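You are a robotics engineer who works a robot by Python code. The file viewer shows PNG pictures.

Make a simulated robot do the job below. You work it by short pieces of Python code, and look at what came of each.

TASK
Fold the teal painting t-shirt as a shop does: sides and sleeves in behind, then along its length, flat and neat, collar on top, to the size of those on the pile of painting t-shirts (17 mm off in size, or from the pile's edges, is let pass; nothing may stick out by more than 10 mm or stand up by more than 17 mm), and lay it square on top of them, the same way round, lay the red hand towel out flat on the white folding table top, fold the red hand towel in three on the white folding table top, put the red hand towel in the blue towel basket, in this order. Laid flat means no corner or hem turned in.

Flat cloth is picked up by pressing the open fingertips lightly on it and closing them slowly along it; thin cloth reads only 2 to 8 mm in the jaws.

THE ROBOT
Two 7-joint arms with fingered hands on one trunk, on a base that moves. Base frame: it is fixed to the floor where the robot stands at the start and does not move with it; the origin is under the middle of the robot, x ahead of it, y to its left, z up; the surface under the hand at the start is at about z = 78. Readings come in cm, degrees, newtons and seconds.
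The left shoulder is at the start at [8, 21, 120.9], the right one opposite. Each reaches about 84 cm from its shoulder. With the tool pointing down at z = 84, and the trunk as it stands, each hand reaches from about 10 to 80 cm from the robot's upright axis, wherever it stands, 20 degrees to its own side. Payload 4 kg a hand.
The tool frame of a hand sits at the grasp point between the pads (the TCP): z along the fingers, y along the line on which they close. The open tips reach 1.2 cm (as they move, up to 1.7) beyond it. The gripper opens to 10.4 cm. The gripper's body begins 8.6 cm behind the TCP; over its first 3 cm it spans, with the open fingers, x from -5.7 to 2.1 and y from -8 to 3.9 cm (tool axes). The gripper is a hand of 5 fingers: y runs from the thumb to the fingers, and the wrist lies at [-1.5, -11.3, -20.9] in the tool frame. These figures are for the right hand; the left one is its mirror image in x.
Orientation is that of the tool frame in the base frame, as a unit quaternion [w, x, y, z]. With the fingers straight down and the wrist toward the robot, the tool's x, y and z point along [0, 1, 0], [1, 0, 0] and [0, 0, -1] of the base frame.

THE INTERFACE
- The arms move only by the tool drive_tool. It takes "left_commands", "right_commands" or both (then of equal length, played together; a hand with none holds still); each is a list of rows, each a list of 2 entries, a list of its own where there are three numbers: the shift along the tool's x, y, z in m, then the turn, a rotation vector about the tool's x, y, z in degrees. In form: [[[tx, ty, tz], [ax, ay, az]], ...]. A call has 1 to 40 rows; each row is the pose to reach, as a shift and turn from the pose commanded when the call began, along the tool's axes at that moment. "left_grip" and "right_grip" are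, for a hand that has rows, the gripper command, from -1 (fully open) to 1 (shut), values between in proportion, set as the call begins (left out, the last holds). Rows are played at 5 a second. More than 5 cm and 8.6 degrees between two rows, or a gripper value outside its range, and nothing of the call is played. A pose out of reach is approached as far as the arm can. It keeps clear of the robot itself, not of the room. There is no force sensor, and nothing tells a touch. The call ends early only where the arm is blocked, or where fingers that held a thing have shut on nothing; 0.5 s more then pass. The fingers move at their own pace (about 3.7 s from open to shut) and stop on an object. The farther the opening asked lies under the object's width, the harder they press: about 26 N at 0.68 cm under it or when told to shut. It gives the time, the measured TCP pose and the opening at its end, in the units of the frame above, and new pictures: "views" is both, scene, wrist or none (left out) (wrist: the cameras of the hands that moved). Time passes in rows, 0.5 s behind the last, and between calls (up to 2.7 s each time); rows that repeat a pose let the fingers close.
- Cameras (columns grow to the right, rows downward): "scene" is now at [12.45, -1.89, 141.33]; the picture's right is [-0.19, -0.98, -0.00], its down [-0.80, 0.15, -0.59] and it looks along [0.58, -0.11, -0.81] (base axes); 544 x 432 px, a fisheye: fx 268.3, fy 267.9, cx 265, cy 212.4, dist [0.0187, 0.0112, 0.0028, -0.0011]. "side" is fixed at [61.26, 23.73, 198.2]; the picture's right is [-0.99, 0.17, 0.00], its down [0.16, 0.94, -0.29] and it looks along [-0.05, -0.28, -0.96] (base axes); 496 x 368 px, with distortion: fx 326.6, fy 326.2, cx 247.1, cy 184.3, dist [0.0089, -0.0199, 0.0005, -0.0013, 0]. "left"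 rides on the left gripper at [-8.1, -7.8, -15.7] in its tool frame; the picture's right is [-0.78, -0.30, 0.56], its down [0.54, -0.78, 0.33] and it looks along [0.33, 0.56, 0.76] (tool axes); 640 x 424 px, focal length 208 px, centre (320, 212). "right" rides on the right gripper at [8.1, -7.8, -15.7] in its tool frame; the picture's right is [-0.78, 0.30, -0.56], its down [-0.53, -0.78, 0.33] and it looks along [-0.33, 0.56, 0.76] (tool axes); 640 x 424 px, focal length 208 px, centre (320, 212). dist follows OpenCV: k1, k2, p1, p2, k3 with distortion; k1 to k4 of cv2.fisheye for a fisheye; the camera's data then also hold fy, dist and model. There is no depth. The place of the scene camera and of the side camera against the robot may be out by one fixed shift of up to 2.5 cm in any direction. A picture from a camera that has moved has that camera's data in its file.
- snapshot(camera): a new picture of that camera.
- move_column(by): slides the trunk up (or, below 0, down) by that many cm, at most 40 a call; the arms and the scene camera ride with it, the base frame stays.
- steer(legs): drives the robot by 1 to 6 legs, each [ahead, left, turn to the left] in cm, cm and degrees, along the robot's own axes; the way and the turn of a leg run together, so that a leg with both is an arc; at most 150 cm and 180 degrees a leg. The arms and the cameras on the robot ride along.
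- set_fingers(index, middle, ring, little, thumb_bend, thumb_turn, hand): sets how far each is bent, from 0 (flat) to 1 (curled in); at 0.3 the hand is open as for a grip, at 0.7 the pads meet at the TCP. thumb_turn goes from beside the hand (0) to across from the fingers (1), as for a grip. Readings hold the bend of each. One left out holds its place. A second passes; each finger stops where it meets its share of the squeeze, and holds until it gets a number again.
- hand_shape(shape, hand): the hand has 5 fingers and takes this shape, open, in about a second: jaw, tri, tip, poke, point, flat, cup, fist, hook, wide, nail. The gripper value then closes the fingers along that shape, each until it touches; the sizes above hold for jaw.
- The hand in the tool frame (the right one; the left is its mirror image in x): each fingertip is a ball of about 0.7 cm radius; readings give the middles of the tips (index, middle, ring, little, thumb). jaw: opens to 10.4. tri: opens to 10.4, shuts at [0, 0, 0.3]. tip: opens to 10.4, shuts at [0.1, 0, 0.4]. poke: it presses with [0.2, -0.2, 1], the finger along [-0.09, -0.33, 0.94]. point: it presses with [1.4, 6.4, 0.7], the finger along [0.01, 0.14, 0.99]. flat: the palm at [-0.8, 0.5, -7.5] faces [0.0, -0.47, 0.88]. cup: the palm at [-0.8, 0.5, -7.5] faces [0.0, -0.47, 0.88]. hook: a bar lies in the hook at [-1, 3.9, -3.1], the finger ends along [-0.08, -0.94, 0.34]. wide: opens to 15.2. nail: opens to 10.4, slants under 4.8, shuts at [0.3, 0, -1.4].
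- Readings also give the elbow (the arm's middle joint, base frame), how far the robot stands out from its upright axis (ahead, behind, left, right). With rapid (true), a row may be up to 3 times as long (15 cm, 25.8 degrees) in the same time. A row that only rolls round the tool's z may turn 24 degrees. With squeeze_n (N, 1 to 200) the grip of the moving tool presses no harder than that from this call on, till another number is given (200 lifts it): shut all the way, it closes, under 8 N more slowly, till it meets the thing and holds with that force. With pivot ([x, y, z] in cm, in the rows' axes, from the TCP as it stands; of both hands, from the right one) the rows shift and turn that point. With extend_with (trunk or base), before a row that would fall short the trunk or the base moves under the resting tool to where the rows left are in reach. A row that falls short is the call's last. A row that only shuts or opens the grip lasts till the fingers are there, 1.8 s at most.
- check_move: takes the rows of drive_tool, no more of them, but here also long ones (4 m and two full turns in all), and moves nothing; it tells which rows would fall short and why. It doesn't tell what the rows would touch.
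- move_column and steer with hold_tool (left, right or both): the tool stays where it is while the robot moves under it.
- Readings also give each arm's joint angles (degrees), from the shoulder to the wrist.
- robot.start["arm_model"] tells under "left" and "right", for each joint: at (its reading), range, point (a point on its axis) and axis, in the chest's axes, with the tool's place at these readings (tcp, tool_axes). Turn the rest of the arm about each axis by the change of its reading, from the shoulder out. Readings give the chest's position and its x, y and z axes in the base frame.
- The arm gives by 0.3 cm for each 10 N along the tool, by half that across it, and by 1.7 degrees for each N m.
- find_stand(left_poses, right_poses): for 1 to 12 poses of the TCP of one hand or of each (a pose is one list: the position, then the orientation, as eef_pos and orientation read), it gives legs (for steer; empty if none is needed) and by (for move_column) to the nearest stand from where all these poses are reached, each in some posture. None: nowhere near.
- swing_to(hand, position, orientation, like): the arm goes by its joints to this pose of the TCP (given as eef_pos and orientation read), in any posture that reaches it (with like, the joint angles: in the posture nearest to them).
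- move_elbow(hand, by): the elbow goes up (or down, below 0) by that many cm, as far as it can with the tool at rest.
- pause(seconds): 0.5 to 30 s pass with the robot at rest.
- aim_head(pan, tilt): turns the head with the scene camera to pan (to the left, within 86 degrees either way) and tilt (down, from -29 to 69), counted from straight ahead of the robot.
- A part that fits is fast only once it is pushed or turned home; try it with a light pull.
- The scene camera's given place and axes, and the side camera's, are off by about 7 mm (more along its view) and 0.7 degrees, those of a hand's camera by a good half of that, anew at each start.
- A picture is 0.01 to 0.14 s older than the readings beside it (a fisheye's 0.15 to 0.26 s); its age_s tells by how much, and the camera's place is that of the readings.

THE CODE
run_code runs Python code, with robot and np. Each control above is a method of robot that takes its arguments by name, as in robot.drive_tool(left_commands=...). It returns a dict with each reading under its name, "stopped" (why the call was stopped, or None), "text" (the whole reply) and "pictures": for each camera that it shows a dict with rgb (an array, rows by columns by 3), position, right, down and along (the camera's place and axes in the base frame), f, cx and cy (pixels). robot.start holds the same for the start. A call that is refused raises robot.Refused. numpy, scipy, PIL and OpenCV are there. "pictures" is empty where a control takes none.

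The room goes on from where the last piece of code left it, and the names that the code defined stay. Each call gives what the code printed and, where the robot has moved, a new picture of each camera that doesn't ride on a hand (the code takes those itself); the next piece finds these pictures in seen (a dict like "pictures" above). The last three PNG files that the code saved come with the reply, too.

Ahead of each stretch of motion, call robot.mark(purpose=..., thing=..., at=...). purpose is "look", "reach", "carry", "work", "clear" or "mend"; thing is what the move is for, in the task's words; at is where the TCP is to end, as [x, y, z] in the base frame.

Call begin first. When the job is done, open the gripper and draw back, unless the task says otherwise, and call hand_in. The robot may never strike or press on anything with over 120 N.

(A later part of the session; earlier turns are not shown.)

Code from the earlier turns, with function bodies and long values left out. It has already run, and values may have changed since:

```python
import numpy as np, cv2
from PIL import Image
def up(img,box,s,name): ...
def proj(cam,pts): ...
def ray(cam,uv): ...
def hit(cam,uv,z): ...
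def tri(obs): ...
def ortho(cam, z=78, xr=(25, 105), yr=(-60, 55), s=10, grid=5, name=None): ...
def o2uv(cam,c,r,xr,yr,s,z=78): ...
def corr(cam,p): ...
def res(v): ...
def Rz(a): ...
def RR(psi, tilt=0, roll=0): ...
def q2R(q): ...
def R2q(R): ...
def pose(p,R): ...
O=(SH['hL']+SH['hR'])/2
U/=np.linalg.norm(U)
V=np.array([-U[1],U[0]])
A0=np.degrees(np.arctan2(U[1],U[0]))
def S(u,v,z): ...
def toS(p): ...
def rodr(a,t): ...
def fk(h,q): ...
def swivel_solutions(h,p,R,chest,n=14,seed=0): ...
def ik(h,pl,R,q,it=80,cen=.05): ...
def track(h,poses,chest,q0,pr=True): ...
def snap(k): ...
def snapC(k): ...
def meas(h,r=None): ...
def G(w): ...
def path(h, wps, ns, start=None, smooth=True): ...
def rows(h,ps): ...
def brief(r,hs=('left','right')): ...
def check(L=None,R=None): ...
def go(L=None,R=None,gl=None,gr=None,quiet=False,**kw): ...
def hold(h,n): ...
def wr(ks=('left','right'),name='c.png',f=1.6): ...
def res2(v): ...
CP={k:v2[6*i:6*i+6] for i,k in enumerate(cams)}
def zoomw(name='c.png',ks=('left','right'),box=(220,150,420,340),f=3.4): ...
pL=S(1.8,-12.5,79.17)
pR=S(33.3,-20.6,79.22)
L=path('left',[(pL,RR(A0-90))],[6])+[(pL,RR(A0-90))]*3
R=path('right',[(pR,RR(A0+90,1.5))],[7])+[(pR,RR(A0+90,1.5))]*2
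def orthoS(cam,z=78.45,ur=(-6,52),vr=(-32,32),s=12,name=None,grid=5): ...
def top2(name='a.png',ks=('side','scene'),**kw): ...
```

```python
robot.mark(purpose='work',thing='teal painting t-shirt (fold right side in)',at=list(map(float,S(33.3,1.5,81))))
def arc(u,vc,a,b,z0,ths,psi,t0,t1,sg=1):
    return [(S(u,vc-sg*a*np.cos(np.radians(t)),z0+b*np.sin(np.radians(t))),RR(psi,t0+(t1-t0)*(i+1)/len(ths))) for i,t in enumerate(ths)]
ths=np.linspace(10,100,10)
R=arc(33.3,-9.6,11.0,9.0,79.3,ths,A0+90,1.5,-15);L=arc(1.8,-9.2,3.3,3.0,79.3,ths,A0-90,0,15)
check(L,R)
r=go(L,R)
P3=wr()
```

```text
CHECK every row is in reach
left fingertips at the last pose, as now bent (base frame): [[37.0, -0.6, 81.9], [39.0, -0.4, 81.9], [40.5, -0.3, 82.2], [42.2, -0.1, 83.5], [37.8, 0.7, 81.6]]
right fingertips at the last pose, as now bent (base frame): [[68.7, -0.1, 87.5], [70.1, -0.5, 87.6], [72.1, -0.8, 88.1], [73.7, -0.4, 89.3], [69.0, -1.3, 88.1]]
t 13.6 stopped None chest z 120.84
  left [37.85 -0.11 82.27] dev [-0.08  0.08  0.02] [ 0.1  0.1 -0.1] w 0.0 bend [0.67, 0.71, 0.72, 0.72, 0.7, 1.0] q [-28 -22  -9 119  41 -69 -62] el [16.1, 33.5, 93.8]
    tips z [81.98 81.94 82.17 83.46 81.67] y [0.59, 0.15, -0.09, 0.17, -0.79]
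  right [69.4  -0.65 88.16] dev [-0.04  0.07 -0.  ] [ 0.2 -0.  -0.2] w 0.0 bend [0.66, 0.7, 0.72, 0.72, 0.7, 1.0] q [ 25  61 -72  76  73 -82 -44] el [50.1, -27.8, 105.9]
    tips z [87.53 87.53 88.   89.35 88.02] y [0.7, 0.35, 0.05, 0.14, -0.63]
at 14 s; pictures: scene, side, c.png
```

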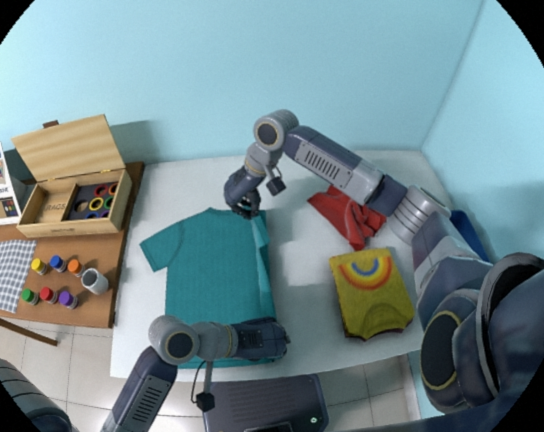

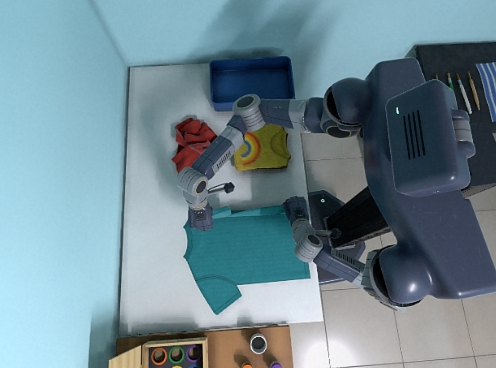

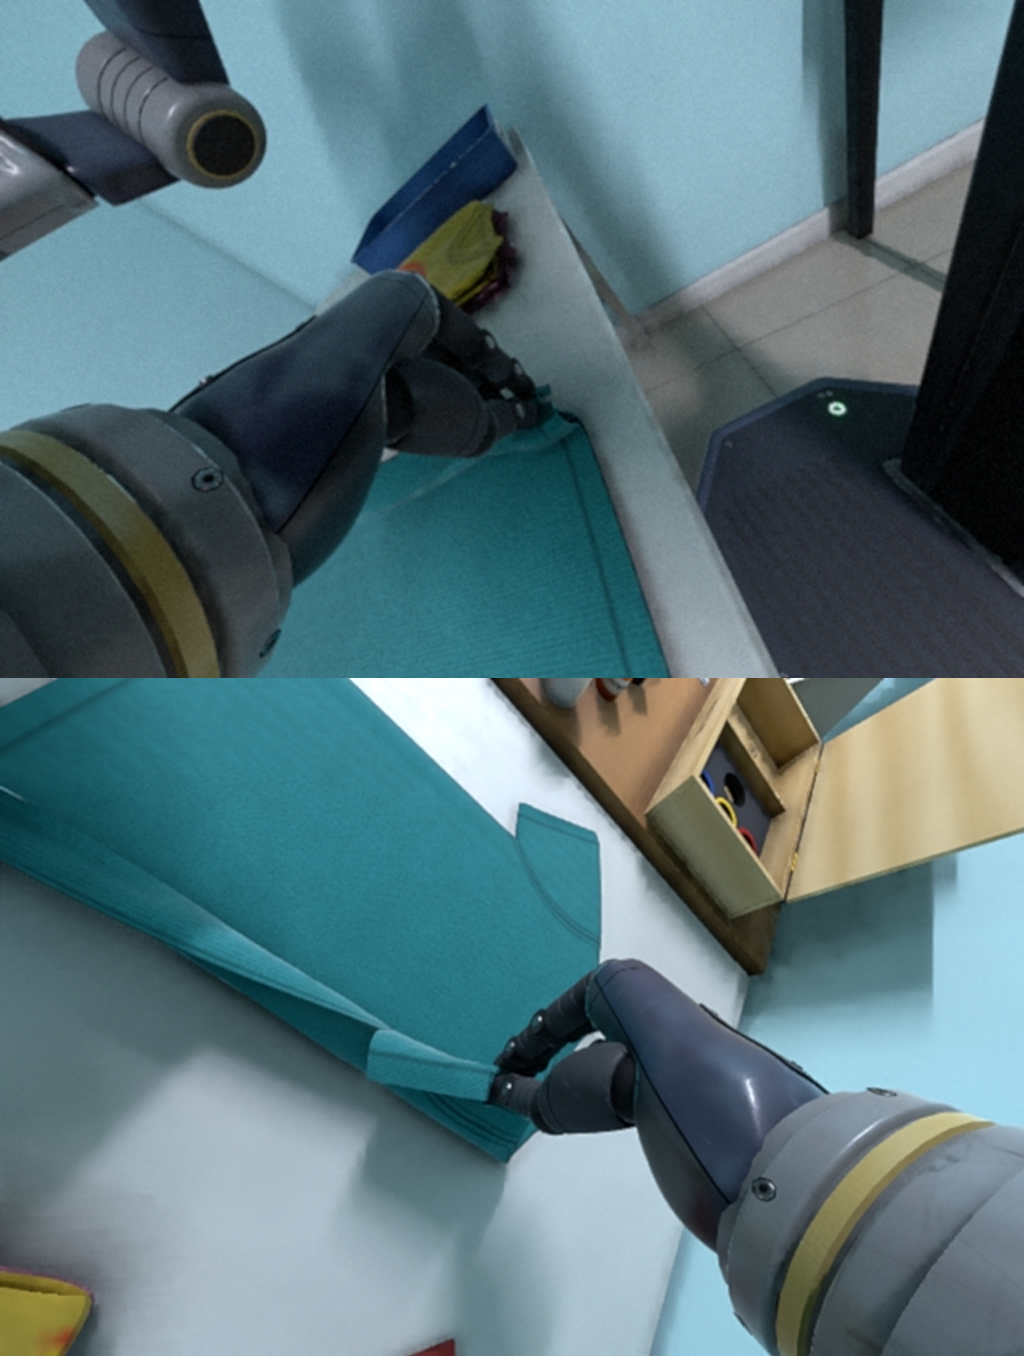

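```python
_=top2();up(P3['left']['rgb'],(220,210,420,380),5,'b.png');up(P3['right']['rgb'],(0,60,380,320),3.5,'c.png')
```

```text
at 14 s; pictures: a.png, b.png, c.png
```

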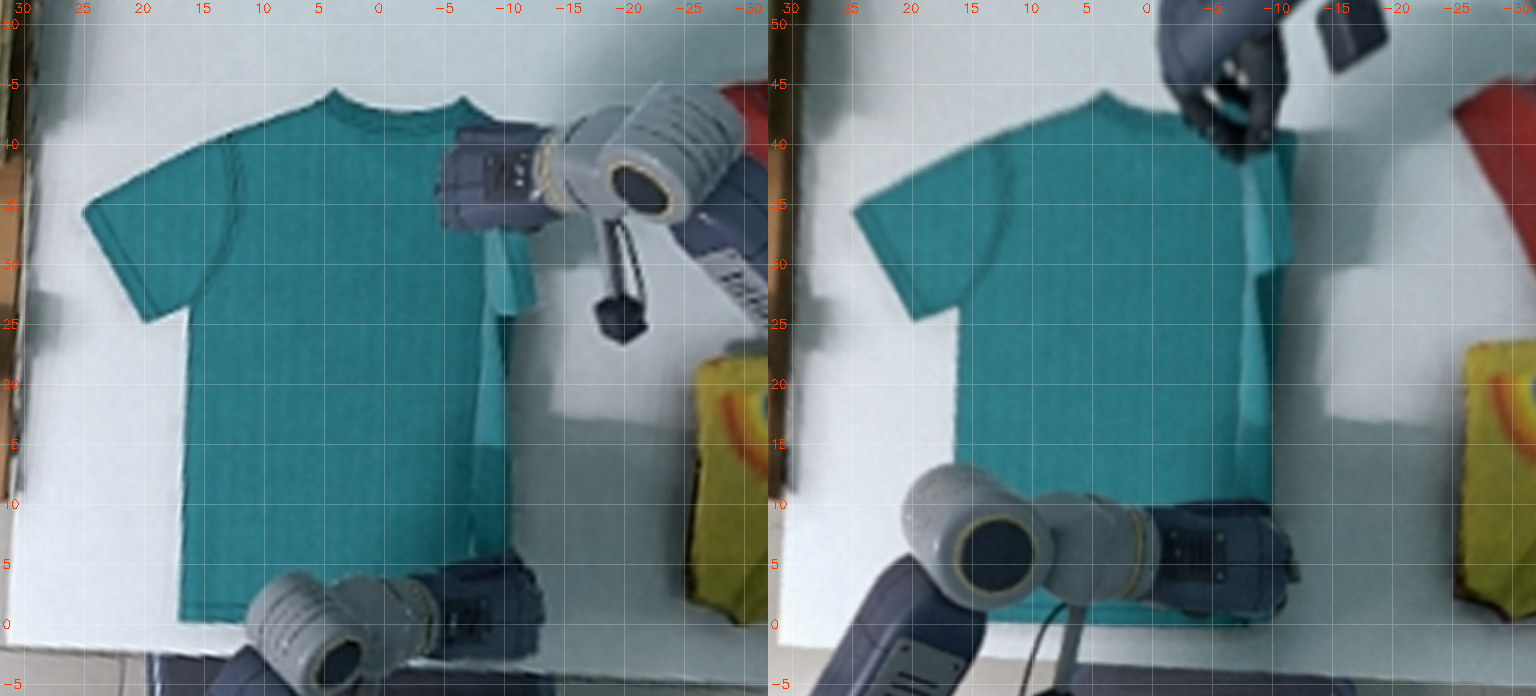

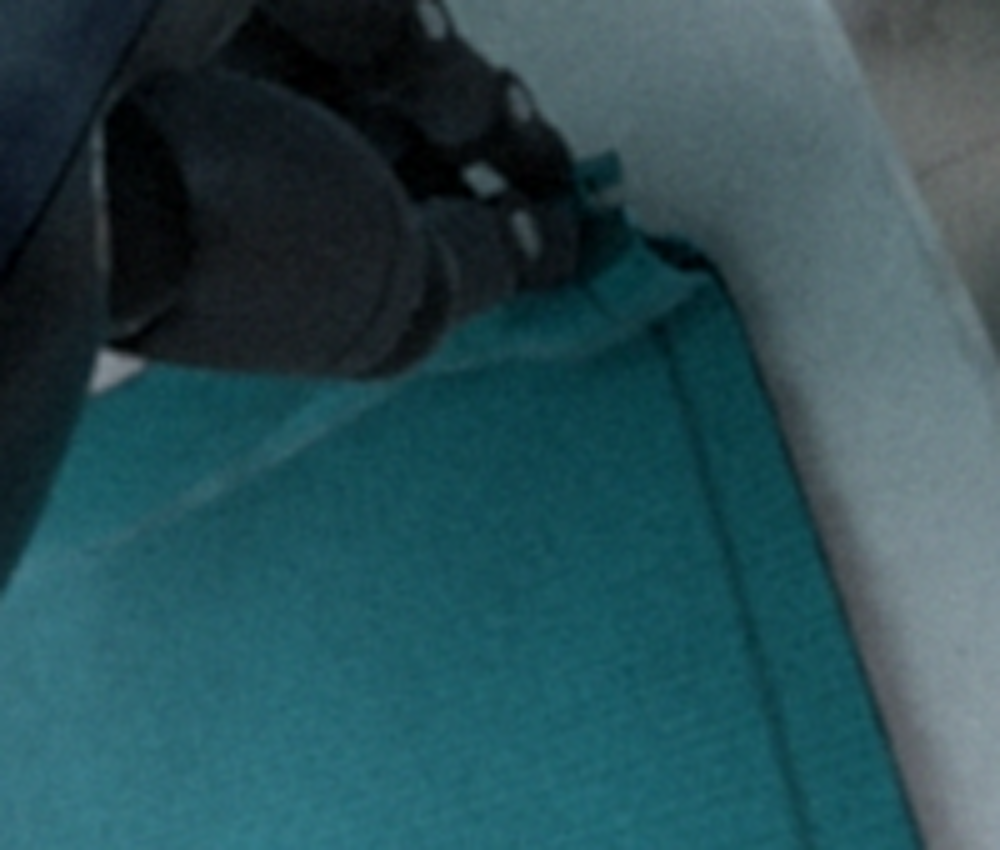

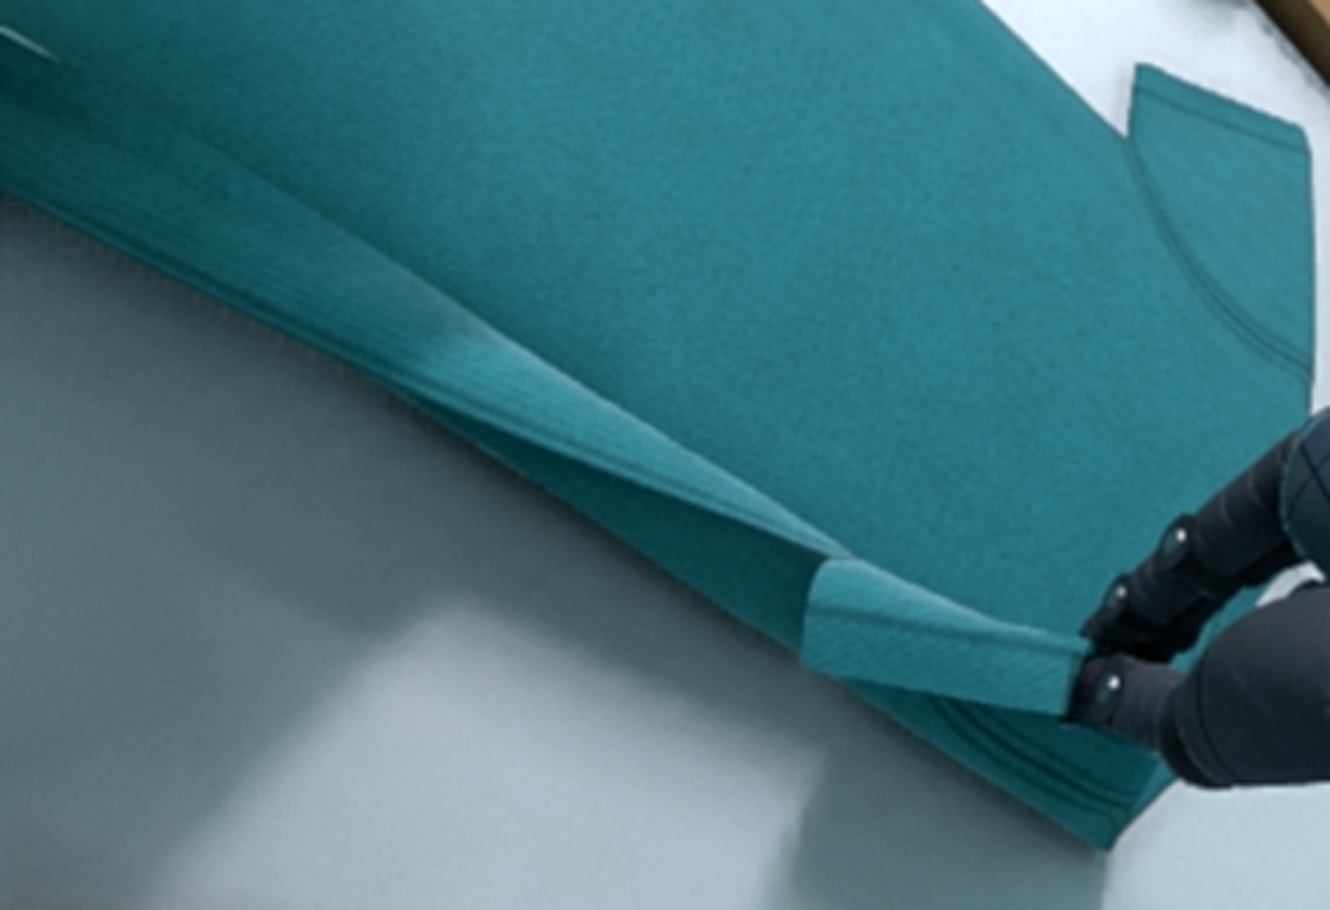

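```python
R=path('right',[(S(33.4,-2.5,85.8),RR(A0+92,-29)),(S(33.5,1.2,81.2),RR(A0+95,-42))],[4,4]);L=path('left',[(S(1.8,-7.0,81.8),RR(A0-90,24)),(S(1.8,-5.9,80.8),RR(A0-90,32))],[4,4])
c=check(L,R)
if 'every row is in reach' in c['text']:
    r=go(L,R)
    P3=wr();_=top2()
```

```text
CHECK every row is in reach
left fingertips at the last pose, as now bent (base frame): [[37.2, 1.9, 80.7], [39.2, 2.2, 80.5], [40.7, 2.4, 80.7], [42.3, 3.0, 81.9], [37.9, 3.1, 80.1]]
right fingertips at the last pose, as now bent (base frame): [[69.3, 8.4, 80.4], [70.7, 8.1, 80.6], [72.8, 8.3, 81.1], [74.2, 9.3, 82.0], [69.7, 7.5, 81.4]]
t 16.3 stopped None chest z 120.84
  left [38.    2.66 80.82] dev [-0.06  0.12  0.02] [-0.1 -0.2  0.3] w 0.0 bend [0.66, 0.71, 0.72, 0.72, 0.7, 1.0] q [-24 -30   4 110  73 -70 -94] el [12.1, 33.6, 95.9]
    tips z [80.74 80.58 80.71 81.93 80.05] y [0.59, 0.15, -0.09, 0.17, -0.79]
  right [69.97  8.24 81.28] dev [-0.08  0.09  0.08] [-0.3 -0.1 -0.2] w 0.0 bend [0.66, 0.7, 0.72, 0.72, 0.7, 1.0] q [-13  67 -79  41  63 -84 -38] el [54.7, -11.0, 108.9]
    tips z [80.46 80.63 81.14 82.13 81.48] y [0.7, 0.35, 0.05, 0.14, -0.63]
at 16 s; pictures: scene, side, c.png, a.png
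```

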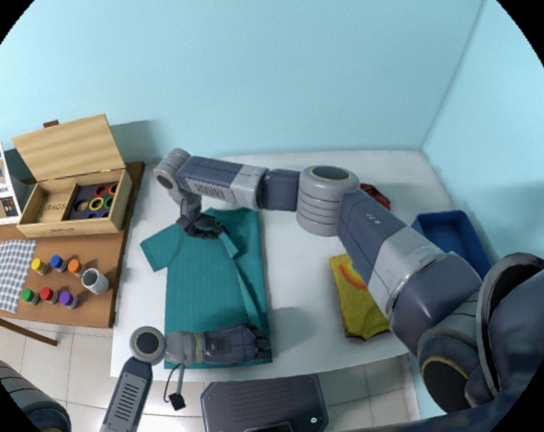

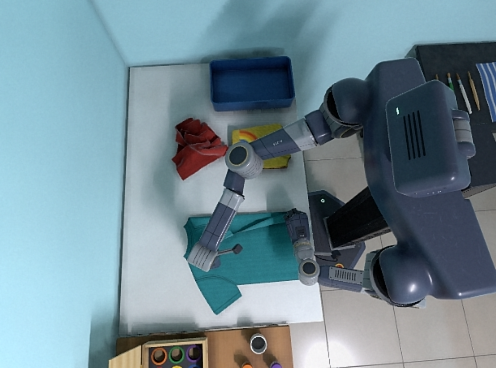

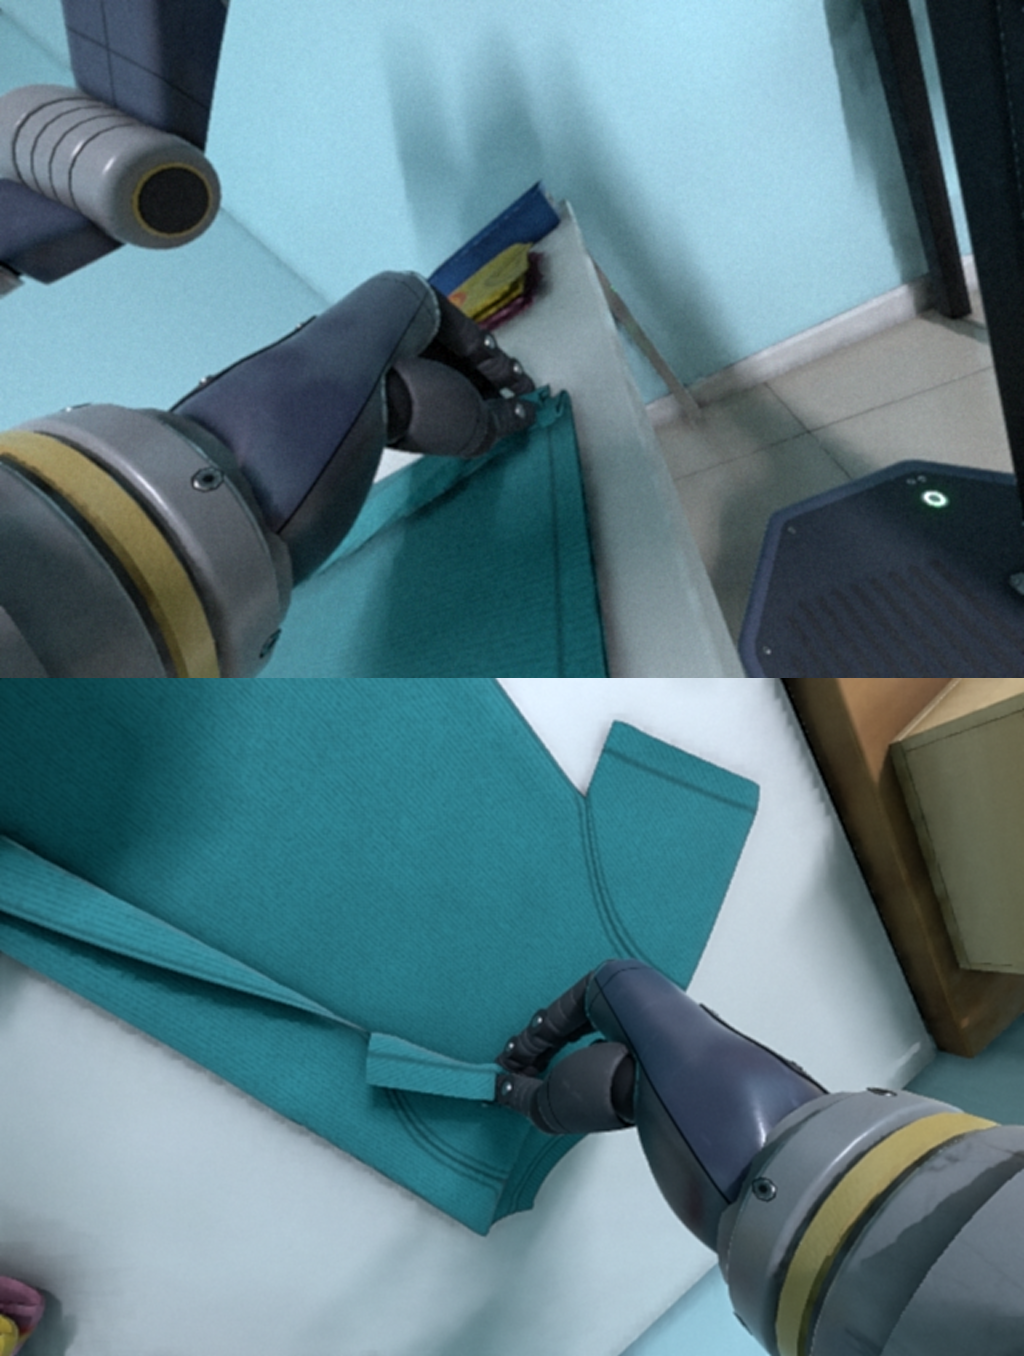

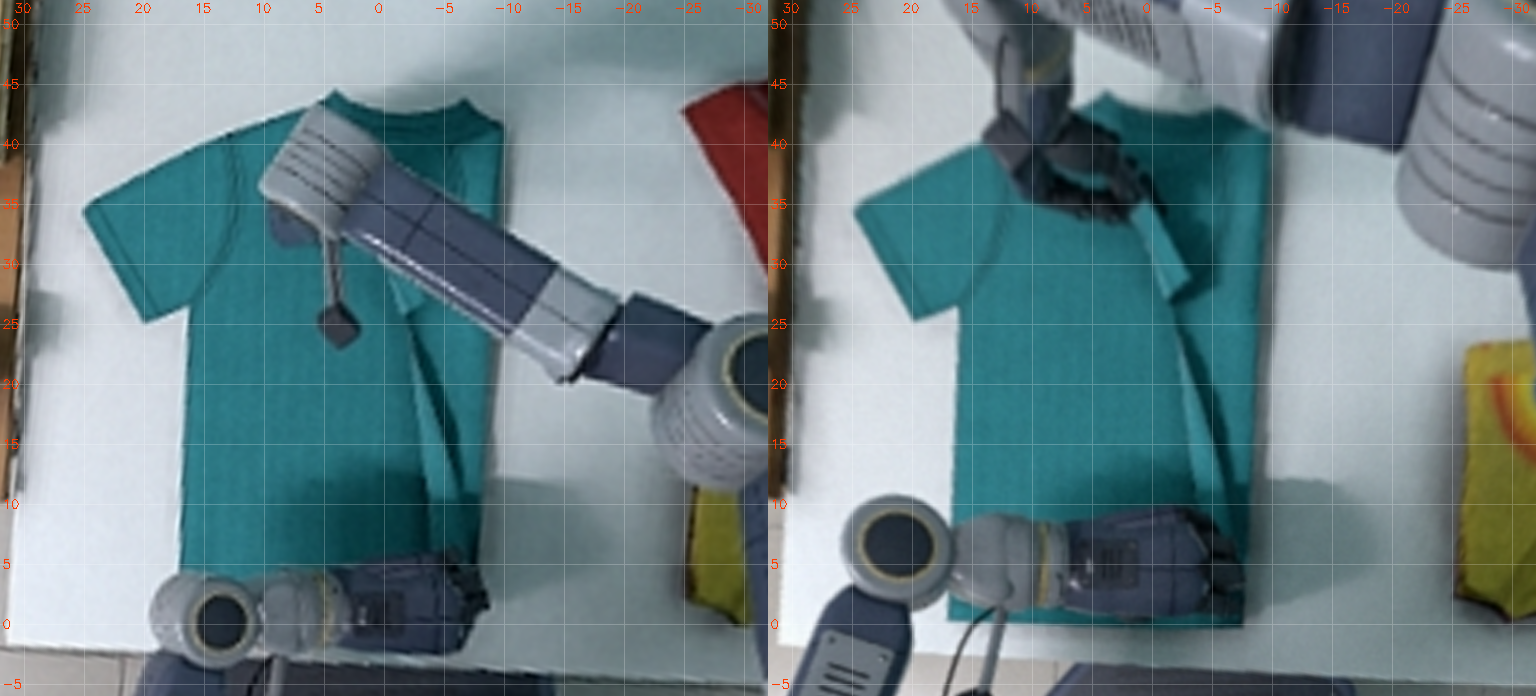

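```python
robot.mark(purpose='clear',thing='teal painting t-shirt',at=list(map(float,S(33.5,2.4,81.2))))
R=path('right',[(S(33.5,2.4,81.2),RR(A0+95,-30))],[5]);L=path('left',[(S(1.8,-4.9,80.8),RR(A0-90,20))],[5])
r=go(L,R,gl=G(2.6),gr=G(2.6))
P3=wr();_=top2()
```

```text
t 17.7 stopped None chest z 120.89
  left [38.01  3.64 80.84] dev [-0.09  0.1   0.04] [0.2 0.  0.2] w 2.63 bend [0.6, 0.6, 0.6, 0.6, 0.6, 1.0] q [-26 -29   1 117  56 -70 -79] el [12.9, 34.1, 95.6]
    tips z [81.18 81.04 81.58 82.68 79.82] y [2.03, 1.95, 2.03, 2.21, -1.99]
  right [70.04  9.45 81.29] dev [-0.07  0.1   0.09] [-0.3  0.1 -0.1] w 2.63 bend [0.6, 0.6, 0.6, 0.6, 0.6, 1.0] q [ -5  65 -76  48  67 -78 -41] el [54.5, -14.49, 107.8]
    tips z [79.91 80.01 80.24 81.13 82.11] y [1.97, 1.99, 2.11, 2.32, -2.15]
at 18 s; pictures: scene, side, c.png, a.png
```

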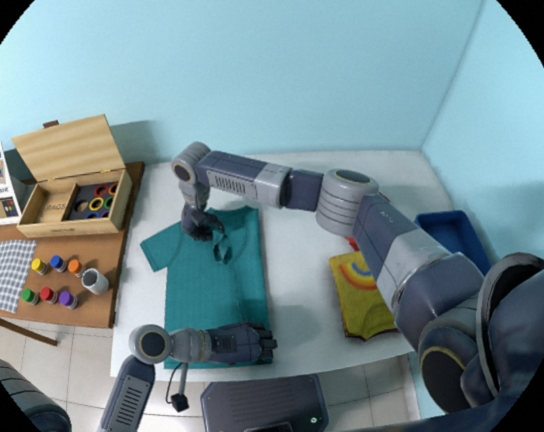

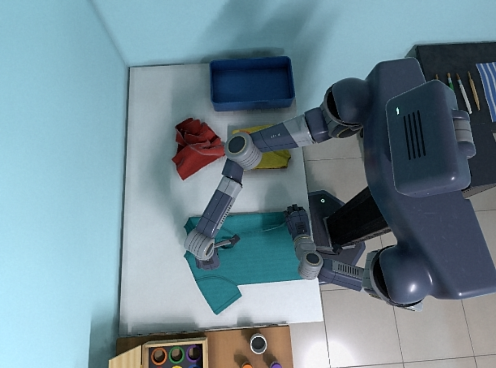

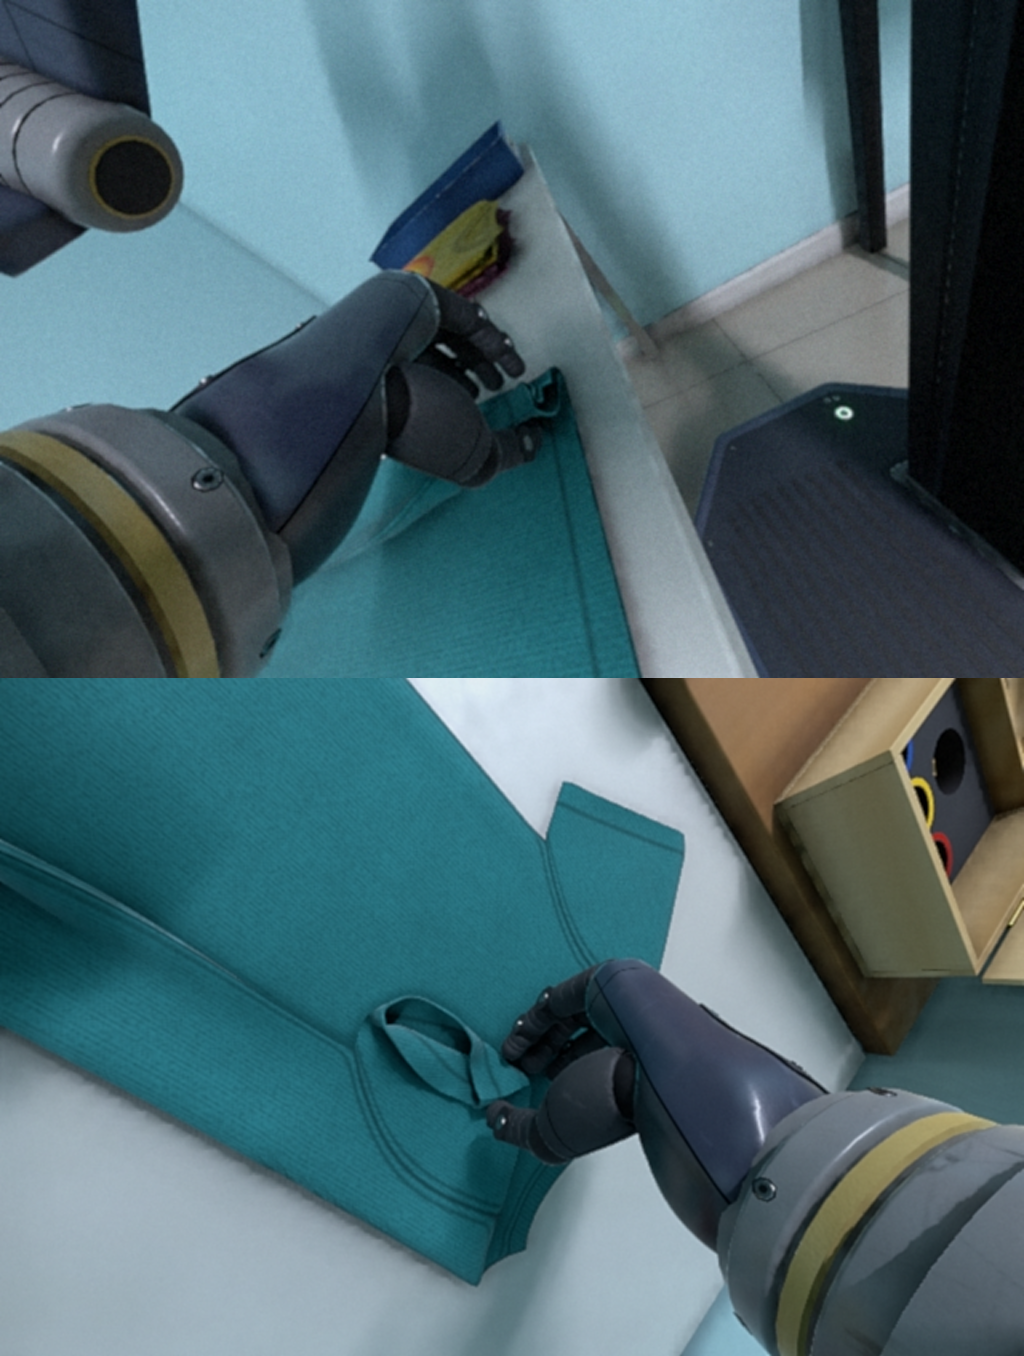

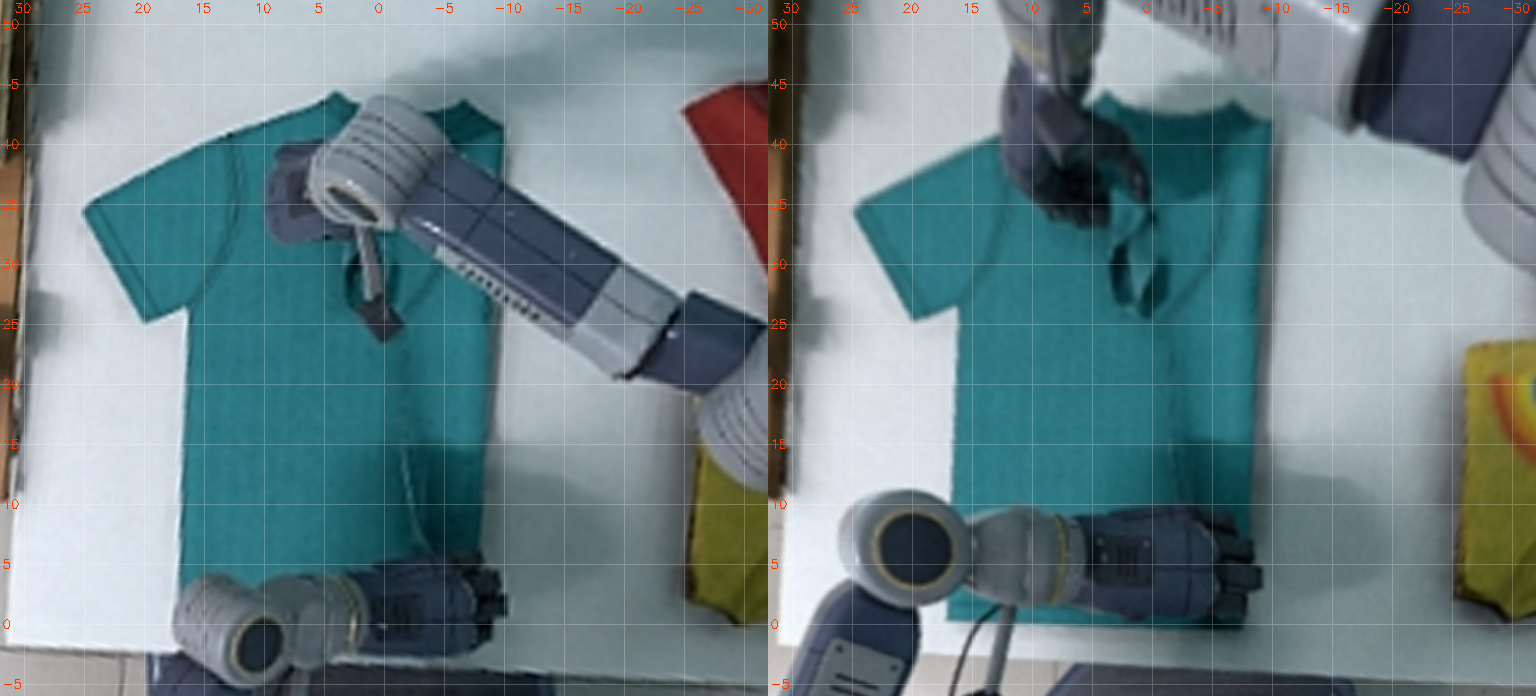

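```python
up(P3['left']['rgb'],(270,200,390,310),8,'b.png');up(P3['right']['rgb'],(200,170,370,310),7,'c.png')
sc=snapC('scene');up(sc['rgb'],(170,190,290,290),9,'a.png')
```

```text
at 18 s; pictures: b.png, c.png, a.png
```

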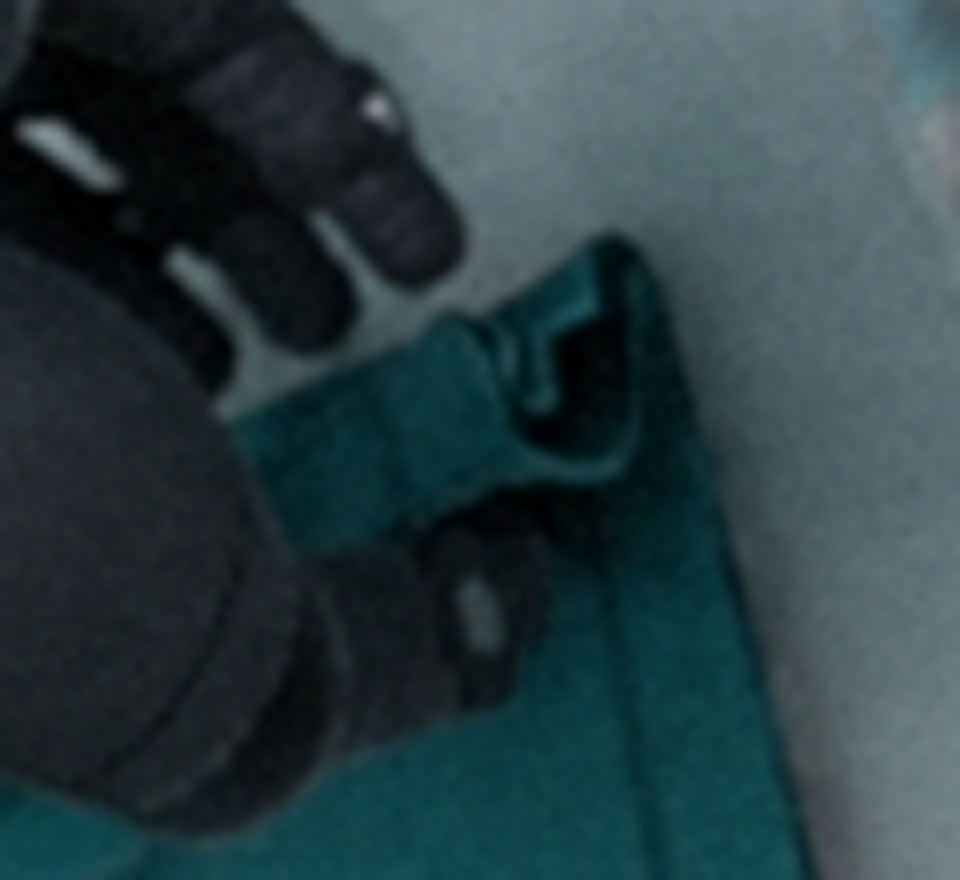

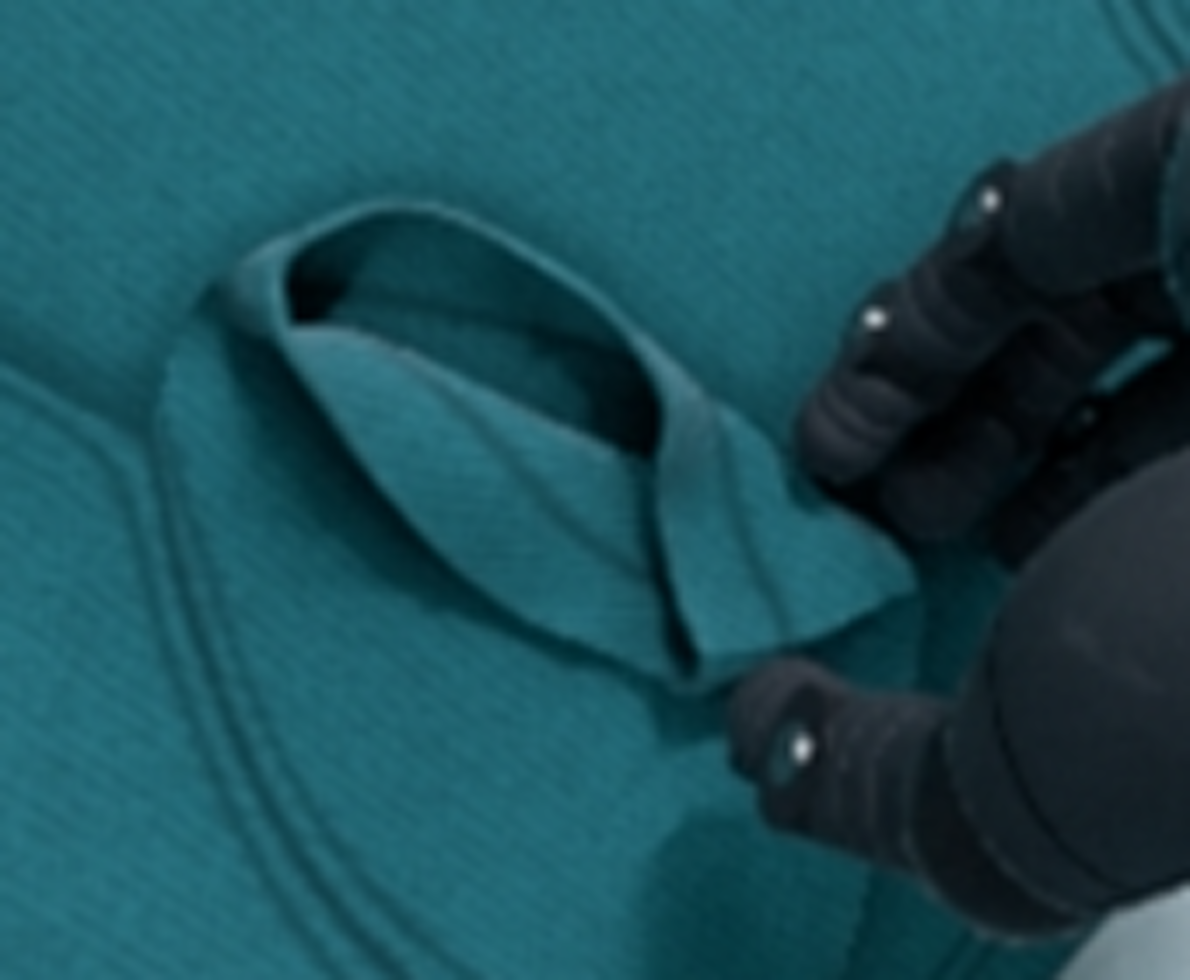

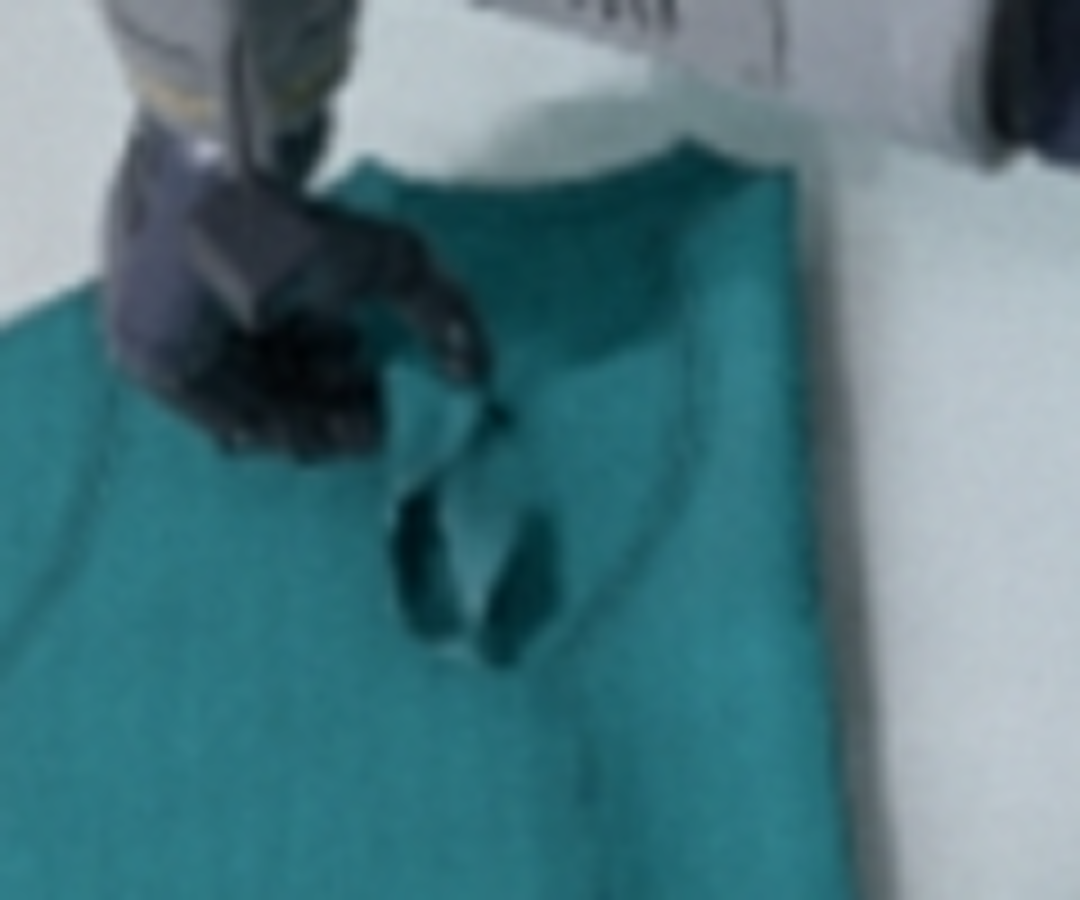

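```python
print(tri([(corr(P3['right'],CP['right']),np.array((298.6,267.4))),(sc,np.array((224.6,234.6)))]), toS(tri([(corr(P3['right'],CP['right']),np.array((298.6,267.4))),(sc,np.array((224.6,234.6)))])[0]))
robot.mark(purpose='work',thing='teal painting t-shirt (stroke cuff and hem corner flat)',at=list(map(float,S(33.0,11,82))))
R=path('right',[(S(33.2,1.2,80.9),RR(A0+92,-4)),(S(33.0,4.5,80.9),RR(A0+90,8)),(S(33.0,9.0,81.0),RR(A0+90,10)),(S(33.0,11.5,83.5),RR(A0+88,10))],[4,4,4,2])
L=path('left',[(S(1.6,-4.6,80.9),RR(A0-90,0)),(S(1.6,-1.5,80.7),RR(A0-90,-6)),(S(1.6,2.5,80.8),RR(A0-90,-6)),(S(1.6,5,83.5),RR(A0-88,-6))],[4,4,4,2])
c=check(L,R)
if 'every row is in reach' in c['text']:
    r=go(L,R,gl=G(3.4),gr=G(3.8))
    P3=wr();_=top2()
```

```text
(array([69.80710041,  6.95226389, 79.8644736 ]), [array([0.2, 0.8]), array([-0.1,  0.3])]) [ 3.33110131e+01 -8.02248956e-03]
CHECK every row is in reach
left fingertips at the last pose, as now bent (base frame): [[37.7, 11.6, 82.9], [39.4, 11.5, 82.9], [40.9, 11.4, 83.3], [42.4, 11.1, 84.5], [38.3, 15.6, 83.4]]
right fingertips at the last pose, as now bent (base frame): [[69.5, 20.6, 83.5], [71.2, 20.5, 83.5], [72.9, 20.4, 83.9], [74.3, 20.2, 85.1], [69.8, 16.5, 82.8]]
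t 21.2 stopped None chest z 120.89
  left [38.27 13.53 83.52] dev [-0.09  0.1   0.02] [-0.  -0.1 -0. ] w 3.39 bend [0.57, 0.57, 0.57, 0.57, 0.57, 1.0] q [-27 -27   5 133  31 -93 -63] el [13.8, 33.7, 95.0]
    tips z [82.83 82.88 83.32 84.46 83.55] y [2.42, 2.38, 2.49, 2.68, -2.49]
  right [69.99 18.57 83.51] dev [-0.04  0.11  0.01] [-0.1  0.2  0.2] w 3.75 bend [0.55, 0.55, 0.56, 0.55, 0.57, 1.0] q [  5  52 -64  59  80 -55 -52] el [50.2, -18.7, 101.6]
    tips z [83.63 83.49 83.92 85.2  82.78] y [2.54, 2.62, 2.59, 2.8, -2.68]
at 21 s; pictures: scene, side, c.png, a.png
```

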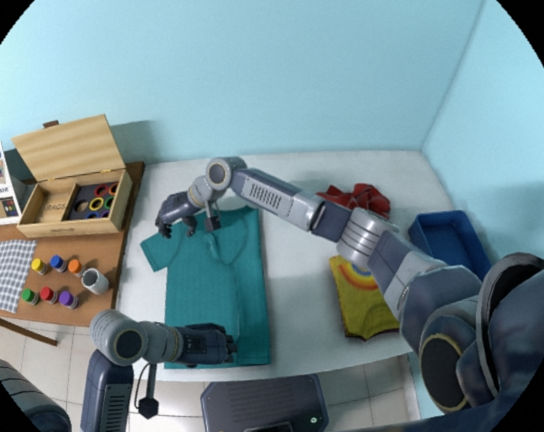

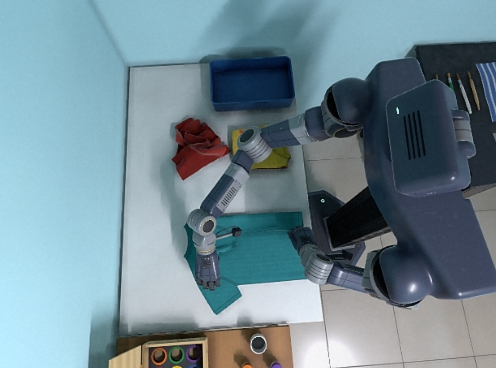

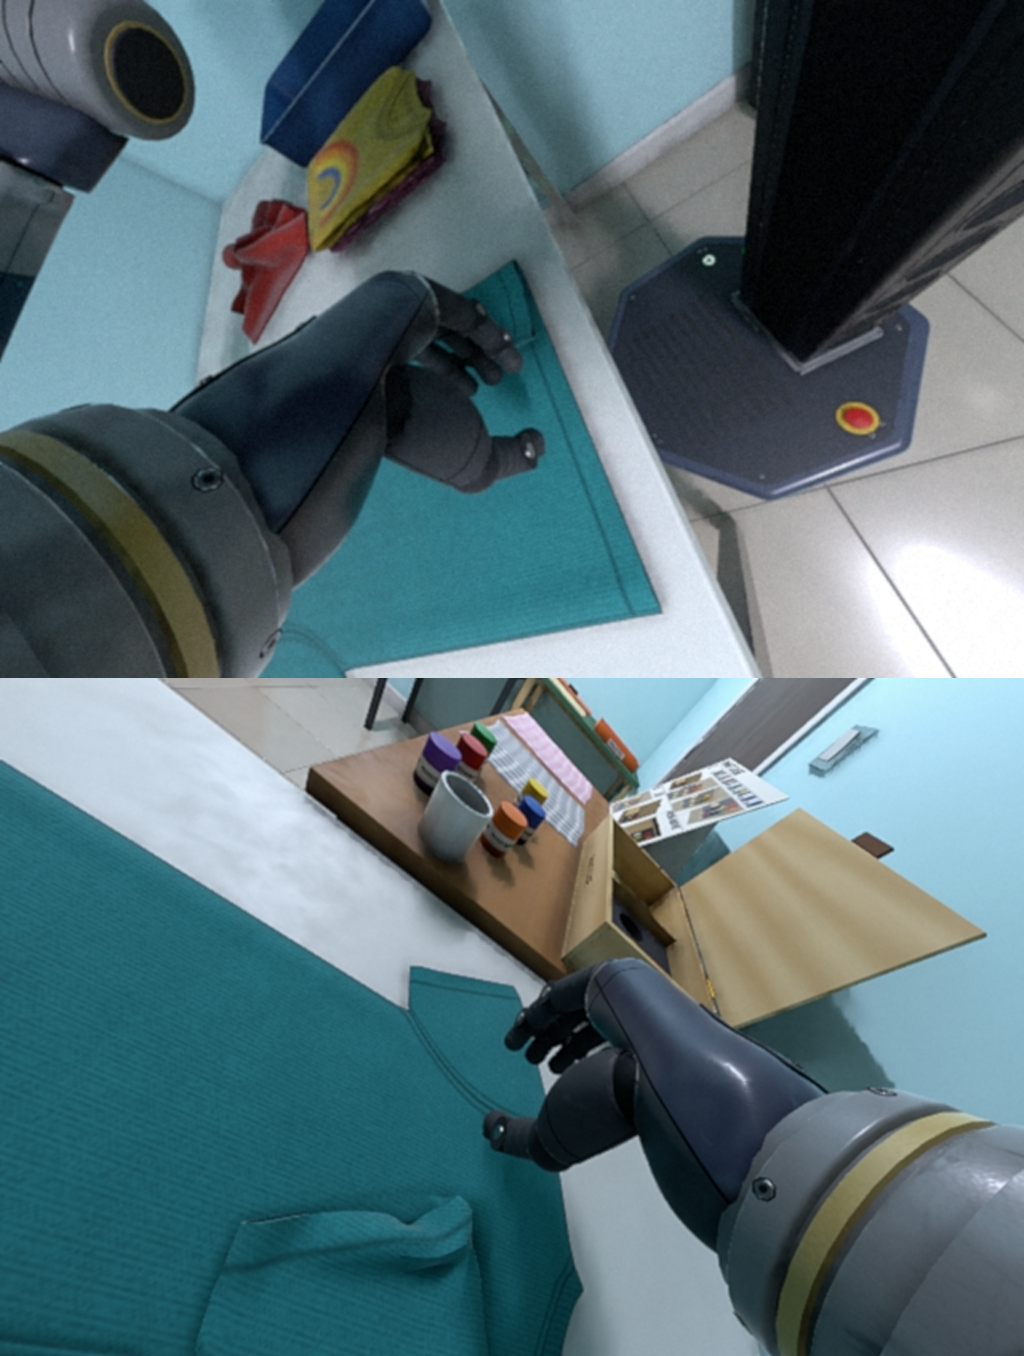

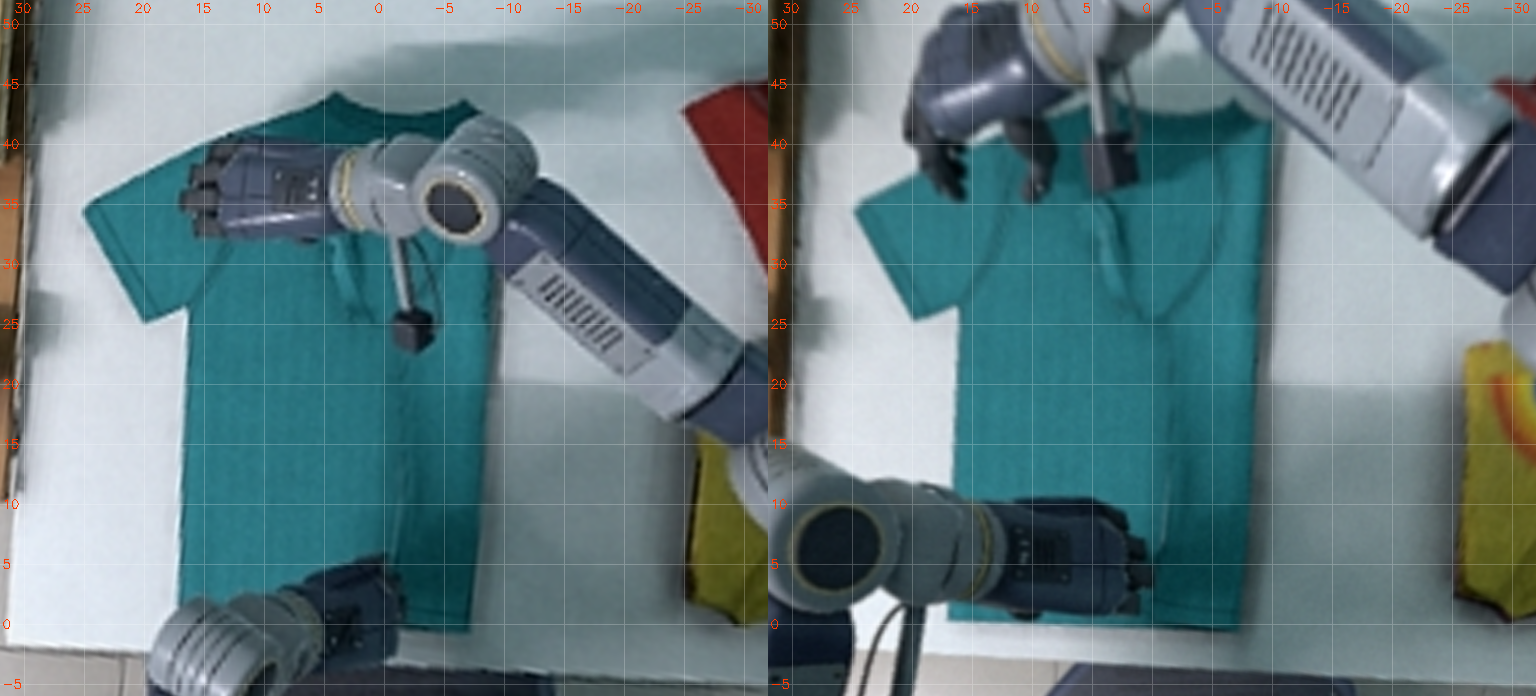

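```python
up(P3['right']['rgb'],(110,290,380,424),5,'b.png')
_=top2(ur=(20,48),vr=(-13,15),s=25,ks=('right','scene'),grid=2)
up(P3['left']['rgb'],(270,140,420,290),6,'c.png')
```

```text
at 21 s; pictures: b.png, a.png, c.png
```

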